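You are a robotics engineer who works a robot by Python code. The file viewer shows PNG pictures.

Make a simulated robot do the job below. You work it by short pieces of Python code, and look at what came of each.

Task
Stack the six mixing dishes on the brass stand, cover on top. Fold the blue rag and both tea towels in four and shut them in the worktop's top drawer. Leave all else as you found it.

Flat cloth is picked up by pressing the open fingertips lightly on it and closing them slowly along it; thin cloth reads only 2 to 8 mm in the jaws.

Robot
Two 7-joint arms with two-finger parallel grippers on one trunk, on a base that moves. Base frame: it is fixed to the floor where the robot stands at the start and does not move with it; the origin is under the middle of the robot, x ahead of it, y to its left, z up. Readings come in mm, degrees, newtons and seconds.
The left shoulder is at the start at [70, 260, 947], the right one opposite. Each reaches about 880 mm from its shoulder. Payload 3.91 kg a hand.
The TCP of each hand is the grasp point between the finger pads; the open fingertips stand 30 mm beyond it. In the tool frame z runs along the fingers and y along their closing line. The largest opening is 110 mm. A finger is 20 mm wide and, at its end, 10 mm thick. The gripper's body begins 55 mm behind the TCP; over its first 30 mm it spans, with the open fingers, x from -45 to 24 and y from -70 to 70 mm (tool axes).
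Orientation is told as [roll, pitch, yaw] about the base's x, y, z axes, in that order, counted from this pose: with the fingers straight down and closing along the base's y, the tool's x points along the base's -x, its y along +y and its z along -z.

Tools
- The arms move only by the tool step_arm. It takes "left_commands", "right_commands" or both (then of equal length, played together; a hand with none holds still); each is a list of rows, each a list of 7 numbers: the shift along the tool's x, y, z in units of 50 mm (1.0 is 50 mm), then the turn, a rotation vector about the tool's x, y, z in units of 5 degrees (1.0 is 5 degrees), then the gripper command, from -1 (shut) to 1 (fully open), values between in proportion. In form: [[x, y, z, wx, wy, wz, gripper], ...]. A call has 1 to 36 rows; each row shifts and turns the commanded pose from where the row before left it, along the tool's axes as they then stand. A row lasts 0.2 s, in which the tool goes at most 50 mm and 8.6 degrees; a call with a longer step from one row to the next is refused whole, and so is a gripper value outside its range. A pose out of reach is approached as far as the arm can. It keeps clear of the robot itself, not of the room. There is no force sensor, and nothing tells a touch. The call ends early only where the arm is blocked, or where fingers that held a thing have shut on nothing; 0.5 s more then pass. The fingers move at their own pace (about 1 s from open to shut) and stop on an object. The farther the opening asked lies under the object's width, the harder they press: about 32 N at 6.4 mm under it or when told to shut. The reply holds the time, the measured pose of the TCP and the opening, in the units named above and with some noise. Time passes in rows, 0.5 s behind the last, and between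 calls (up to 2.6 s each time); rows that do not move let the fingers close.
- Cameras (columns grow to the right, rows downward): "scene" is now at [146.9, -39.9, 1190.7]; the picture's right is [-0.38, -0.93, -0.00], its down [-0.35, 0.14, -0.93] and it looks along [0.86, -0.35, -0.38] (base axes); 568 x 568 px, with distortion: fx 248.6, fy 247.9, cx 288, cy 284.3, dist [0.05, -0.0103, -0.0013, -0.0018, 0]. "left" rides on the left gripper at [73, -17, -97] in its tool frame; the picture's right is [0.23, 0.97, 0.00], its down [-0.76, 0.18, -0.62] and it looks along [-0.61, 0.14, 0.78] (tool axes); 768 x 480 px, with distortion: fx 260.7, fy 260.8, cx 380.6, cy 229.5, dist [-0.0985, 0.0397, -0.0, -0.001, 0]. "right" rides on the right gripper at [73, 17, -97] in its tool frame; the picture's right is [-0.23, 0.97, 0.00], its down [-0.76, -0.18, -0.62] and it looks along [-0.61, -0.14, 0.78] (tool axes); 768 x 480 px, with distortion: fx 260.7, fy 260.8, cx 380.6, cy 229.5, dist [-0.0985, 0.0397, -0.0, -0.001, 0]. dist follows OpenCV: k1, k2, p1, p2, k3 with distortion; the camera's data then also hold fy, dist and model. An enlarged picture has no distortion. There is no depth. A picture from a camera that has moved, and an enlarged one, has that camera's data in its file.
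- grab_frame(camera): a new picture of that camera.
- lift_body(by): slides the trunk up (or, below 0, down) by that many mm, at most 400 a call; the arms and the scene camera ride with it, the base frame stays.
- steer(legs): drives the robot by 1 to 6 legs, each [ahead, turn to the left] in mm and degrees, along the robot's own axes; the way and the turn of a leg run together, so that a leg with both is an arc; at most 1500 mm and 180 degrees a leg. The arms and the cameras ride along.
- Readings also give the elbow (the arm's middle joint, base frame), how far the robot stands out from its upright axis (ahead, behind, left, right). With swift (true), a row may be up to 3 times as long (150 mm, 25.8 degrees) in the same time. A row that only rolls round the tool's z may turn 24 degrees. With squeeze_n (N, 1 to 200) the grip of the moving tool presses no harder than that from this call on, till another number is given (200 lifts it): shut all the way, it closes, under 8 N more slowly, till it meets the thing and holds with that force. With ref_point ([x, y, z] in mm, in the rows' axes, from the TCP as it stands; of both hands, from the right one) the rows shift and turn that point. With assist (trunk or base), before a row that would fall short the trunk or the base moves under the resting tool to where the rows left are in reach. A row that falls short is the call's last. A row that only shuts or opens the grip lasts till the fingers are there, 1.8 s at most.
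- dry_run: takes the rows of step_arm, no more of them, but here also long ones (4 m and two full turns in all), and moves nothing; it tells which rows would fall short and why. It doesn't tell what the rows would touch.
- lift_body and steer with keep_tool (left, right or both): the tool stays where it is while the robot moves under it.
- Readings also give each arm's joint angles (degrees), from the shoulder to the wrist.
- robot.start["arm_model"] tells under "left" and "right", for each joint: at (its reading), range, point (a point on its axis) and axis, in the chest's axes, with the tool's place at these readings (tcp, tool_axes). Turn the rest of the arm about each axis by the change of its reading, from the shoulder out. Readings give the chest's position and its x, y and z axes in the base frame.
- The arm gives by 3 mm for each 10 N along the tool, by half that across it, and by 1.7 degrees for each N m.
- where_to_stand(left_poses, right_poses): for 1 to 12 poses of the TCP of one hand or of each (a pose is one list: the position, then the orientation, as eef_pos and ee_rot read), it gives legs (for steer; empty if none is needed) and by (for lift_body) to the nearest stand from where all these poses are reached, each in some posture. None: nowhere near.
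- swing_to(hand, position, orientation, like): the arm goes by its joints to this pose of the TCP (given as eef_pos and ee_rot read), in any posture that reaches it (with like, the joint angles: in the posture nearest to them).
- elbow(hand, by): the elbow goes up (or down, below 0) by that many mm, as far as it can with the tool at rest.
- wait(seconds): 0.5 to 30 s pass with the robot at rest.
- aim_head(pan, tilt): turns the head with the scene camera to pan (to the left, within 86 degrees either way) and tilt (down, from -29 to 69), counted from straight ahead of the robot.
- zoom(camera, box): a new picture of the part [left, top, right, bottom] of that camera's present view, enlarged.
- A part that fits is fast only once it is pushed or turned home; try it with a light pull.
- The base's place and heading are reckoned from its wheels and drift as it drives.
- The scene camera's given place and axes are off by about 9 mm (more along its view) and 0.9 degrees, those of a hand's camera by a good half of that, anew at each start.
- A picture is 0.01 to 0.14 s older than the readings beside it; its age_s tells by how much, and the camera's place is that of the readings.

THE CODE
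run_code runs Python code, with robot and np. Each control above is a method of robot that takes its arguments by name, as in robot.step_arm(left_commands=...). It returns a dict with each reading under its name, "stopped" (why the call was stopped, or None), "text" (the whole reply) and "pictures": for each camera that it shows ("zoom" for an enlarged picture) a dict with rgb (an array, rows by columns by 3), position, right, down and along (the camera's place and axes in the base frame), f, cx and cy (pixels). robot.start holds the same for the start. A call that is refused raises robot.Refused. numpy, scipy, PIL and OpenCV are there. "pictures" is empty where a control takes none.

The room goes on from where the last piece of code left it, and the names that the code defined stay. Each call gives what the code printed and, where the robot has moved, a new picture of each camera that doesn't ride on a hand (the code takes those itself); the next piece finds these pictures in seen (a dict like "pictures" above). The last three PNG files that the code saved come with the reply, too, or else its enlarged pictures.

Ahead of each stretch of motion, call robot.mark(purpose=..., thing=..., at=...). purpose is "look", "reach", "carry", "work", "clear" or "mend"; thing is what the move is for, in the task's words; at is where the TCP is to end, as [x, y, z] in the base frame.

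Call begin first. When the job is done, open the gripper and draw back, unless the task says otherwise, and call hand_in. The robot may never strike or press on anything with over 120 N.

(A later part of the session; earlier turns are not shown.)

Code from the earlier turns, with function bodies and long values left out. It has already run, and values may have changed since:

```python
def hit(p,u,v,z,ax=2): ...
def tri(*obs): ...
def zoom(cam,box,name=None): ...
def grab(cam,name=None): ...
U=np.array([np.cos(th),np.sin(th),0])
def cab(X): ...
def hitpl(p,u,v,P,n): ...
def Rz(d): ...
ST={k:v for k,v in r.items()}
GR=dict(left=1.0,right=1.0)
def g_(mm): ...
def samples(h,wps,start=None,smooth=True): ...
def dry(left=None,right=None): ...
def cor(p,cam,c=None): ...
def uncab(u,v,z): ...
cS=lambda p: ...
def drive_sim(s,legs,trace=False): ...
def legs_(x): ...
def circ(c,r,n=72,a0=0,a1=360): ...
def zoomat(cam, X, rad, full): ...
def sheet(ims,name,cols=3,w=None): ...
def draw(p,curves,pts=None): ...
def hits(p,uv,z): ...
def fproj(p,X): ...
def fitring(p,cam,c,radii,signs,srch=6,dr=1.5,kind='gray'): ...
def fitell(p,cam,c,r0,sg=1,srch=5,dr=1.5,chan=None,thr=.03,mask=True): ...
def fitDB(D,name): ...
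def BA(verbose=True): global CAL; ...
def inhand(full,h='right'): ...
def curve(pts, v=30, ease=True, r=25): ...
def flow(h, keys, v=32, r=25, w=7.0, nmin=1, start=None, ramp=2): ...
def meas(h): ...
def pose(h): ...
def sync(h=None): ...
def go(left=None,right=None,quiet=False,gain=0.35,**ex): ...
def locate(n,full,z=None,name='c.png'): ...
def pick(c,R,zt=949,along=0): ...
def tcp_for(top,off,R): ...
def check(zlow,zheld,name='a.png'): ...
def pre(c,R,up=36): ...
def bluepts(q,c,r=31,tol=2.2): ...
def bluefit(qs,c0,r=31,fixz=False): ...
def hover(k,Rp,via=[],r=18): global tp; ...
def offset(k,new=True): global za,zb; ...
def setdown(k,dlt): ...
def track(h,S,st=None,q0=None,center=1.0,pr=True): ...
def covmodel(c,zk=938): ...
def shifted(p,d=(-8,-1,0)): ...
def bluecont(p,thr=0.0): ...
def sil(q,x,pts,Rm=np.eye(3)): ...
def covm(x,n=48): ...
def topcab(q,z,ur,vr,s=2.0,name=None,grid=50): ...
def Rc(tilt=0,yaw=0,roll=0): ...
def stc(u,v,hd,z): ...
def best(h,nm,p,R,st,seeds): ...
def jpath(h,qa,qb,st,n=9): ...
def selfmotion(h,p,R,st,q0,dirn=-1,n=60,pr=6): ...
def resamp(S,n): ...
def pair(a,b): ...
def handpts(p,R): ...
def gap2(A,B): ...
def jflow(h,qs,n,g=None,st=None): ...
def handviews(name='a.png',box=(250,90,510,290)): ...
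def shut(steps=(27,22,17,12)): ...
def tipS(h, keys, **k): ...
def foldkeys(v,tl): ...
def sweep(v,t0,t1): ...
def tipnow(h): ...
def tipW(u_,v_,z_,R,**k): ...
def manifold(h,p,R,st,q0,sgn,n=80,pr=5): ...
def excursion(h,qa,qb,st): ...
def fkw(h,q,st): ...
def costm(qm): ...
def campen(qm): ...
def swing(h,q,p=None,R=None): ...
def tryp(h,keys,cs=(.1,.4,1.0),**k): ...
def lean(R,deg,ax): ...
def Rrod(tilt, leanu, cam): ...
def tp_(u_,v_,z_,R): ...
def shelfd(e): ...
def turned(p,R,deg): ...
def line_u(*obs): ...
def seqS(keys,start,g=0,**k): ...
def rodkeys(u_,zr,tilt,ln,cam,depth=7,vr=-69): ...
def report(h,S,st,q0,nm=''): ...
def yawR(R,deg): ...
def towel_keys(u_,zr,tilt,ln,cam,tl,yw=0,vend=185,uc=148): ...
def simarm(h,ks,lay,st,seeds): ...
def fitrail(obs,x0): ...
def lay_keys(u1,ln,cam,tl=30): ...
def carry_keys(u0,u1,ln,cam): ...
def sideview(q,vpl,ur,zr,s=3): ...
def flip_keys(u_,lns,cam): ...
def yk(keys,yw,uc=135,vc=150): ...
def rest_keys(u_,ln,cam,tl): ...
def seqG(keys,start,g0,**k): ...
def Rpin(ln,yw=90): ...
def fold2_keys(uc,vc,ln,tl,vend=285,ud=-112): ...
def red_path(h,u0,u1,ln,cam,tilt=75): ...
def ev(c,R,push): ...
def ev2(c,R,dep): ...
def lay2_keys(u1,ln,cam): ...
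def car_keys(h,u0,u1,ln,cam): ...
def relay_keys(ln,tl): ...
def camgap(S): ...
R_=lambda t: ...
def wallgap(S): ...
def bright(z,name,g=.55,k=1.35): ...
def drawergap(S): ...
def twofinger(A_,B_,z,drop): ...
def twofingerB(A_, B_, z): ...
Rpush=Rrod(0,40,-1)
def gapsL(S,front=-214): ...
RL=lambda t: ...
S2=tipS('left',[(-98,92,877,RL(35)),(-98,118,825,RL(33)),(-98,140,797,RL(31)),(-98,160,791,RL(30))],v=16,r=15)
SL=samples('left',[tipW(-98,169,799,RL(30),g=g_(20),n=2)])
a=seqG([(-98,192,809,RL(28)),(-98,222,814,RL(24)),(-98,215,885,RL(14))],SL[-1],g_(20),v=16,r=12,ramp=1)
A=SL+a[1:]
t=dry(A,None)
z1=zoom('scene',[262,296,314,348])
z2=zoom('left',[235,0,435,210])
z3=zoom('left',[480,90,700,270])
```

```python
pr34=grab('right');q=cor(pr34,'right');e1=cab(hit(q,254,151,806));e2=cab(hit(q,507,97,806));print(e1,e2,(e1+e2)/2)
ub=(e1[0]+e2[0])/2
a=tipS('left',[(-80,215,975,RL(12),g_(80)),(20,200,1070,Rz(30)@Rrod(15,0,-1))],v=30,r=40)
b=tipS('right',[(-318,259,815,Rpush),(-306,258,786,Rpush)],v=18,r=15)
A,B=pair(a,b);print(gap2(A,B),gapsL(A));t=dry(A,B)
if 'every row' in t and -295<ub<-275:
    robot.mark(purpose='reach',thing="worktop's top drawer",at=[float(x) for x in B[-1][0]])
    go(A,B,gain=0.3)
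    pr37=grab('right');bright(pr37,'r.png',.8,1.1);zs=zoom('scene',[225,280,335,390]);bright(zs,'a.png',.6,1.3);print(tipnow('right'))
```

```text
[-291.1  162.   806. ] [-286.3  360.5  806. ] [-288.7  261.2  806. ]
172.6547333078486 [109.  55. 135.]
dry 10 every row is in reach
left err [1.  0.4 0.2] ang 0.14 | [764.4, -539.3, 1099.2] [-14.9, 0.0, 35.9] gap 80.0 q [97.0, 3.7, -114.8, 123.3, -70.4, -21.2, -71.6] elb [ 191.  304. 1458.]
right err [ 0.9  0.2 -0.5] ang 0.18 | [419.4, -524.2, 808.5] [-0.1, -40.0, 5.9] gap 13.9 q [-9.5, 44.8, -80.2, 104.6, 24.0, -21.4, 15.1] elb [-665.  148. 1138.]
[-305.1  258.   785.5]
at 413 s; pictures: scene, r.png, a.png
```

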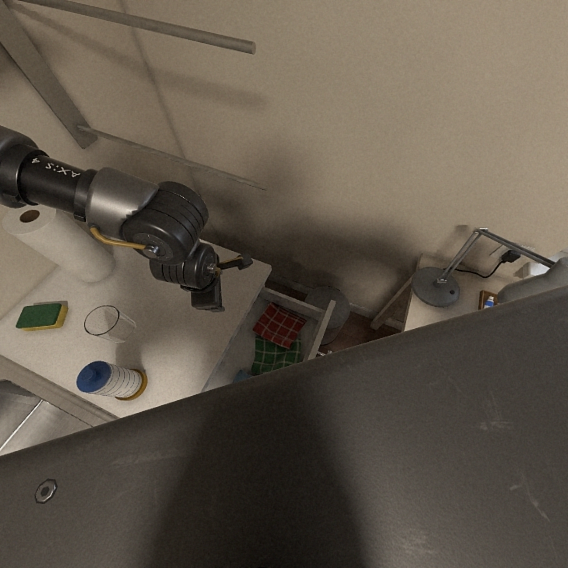

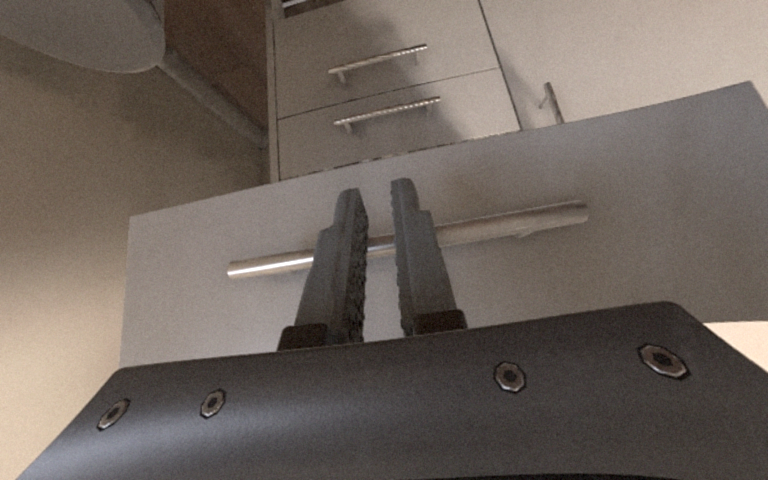

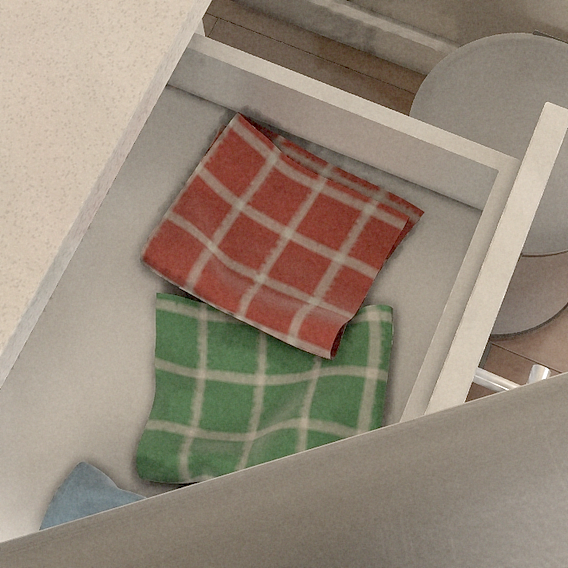

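```python
q2=cor(pr37,'right')
for o1,o2 in (((q,254,151),(q2,228,271)),((q,507,97),(q2,587,211))):
    X,e=tri(o1,o2);print(cab(X),e)
S=tipS('right',[(-26,258,786,Rpush)],v=24,ramp=3)
t=dry(None,S)
if 'every row' in t:
    robot.mark(purpose='work',thing="worktop's top drawer",at=[float(x) for x in tp_(-9,258,786,Rpush)])
    go(None,S,gain=0)
    pr38=grab('right');bright(pr38,'r.png',.8,1.1);print(tipnow('right'))
```

```text
[-288.4  159.7  803.8] [0.4, 0.4]
[-284.5  361.8  804.5] [0.4, 0.4]
dry 15 every row is in reach
right err [ 0.3  0.2 -0.8] ang 0.18 | [697.3, -494.9, 808.2] [-0.1, -40.0, 5.9] gap 13.9 q [9.8, 13.4, -73.2, 85.3, 4.8, -38.8, 22.7] elb [-448.  177. 1058.]
[-25.7 258.1 785.2]
at 417 s; pictures: scene, r.png
```

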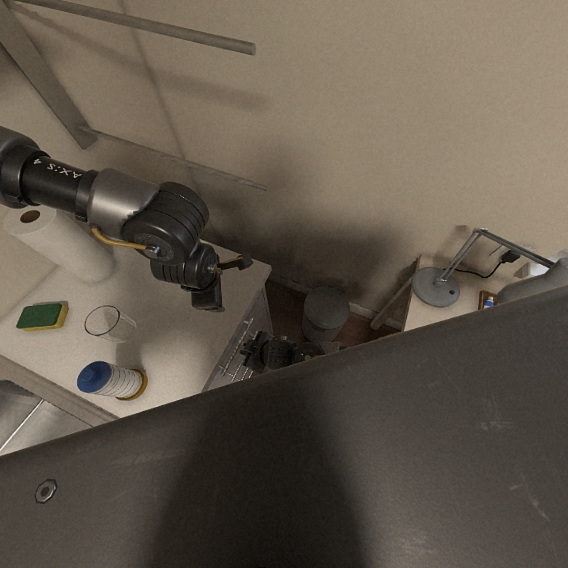

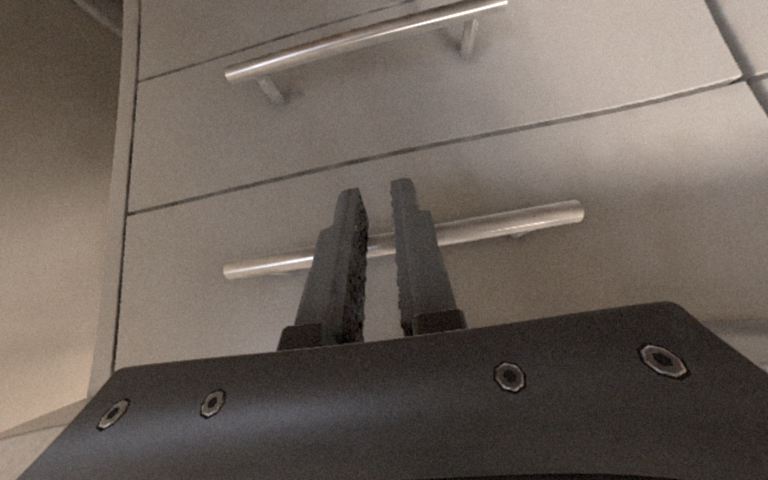

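```python
q=cor(pr38,'right');print(cab(hit(q,223,272,804)),cab(hit(q,584,211,804.5)))
print('second handle (same make): ',cab(hitpl(q,225,76,uncab(-7,0,0),U)),cab(hitpl(q,508,2,uncab(-7,0,0),U)))
z1=zoom('right',[85,165,205,255]);bright(z1,'a.png',.7,1.2);z2=zoom('right',[668,30,768,130]);bright(z2,'b.png',.7,1.2)
```

```text
[-12.3 158.6 804. ] [ -9.8 358.2 804.5]
second handle (same make):  [ -7.  155.3 657. ] [ -7.  358.4 662.4]
at 417 s; pictures: a.png, b.png
```

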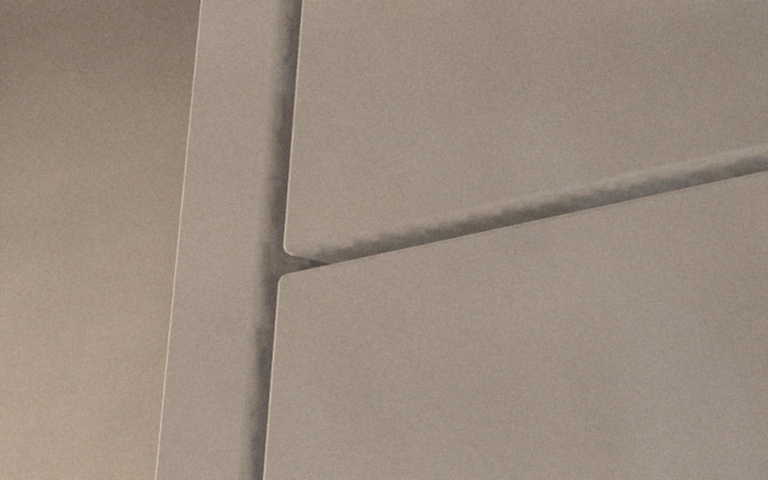

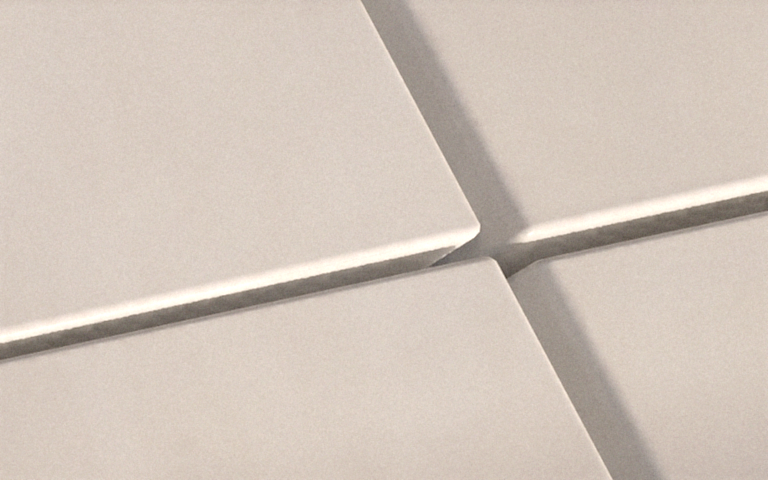

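```python
b=tipS('right',[(-90,258,812,Rpush,g_(60)),(-150,250,880,Rpush,1.0)],v=26,r=30)
a=[(pose('left')[0],pose('left')[1],1.0 if i else GR['left']) for i in range(len(b))]
t=dry(a,b)
if 'every row' in t:
    robot.mark(purpose='clear',thing="worktop's top drawer",at=[float(x) for x in b[-1][0]])
    go(a,b,gain=0)
    pr39=grab('right');bright(pr39,'r.png',.8,1.1);z1=zoom('scene',[0,190,200,430]);bright(z1,'a.png',.75,1.15);pl39=grab('left');bright(pl39,'l.png',.8,1.1)
print(ST['left_finger_gap'],ST['right_finger_gap'],ST['clock'])
```

```text
dry 9 every row is in reach
left err [ 0.3  0.3 -0.1] ang 0.21 | [764.0, -539.3, 1098.9] [-14.9, -0.1, 35.8] gap 110.0 q [96.9, 3.7, -114.8, 123.2, -70.4, -21.3, -71.7] elb [ 191.  304. 1458.]
right err [ 0.6  0.2 -0.2] ang 0.27 | [575.1, -515.9, 902.8] [-0.1, -39.8, 5.9] gap 109.8 q [2.3, 33.1, -74.8, 118.5, 13.0, -50.9, 17.0] elb [-576.  139. 1093.]
110.0 109.8 419.4
at 419 s; pictures: scene, r.png, a.png, l.png
```

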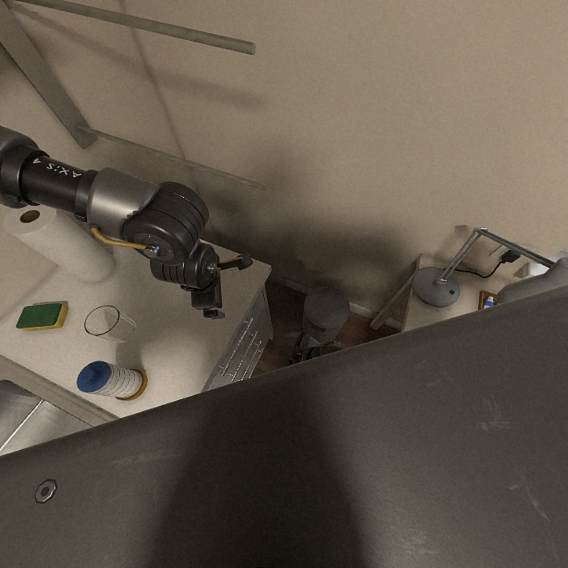

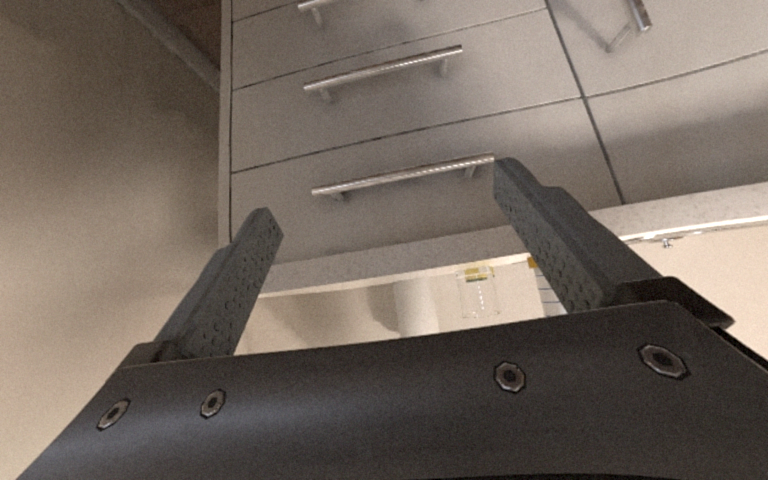

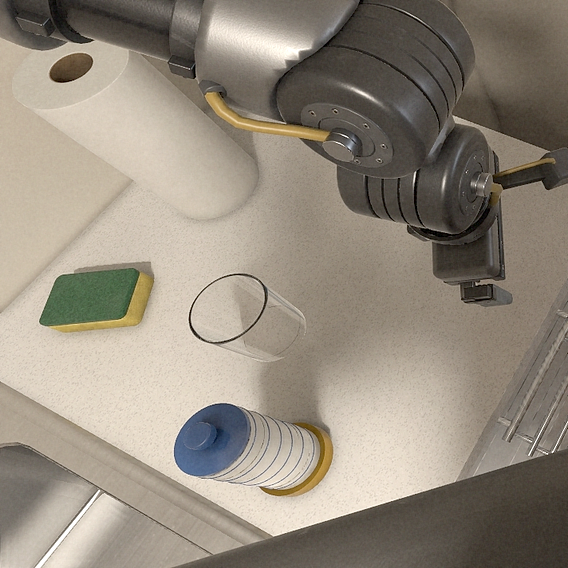

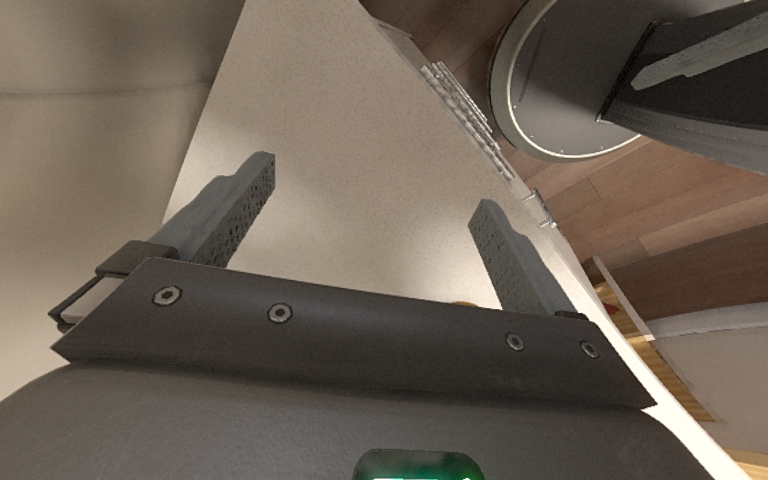

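Request:
hand_in()

```text
Handed in.
```

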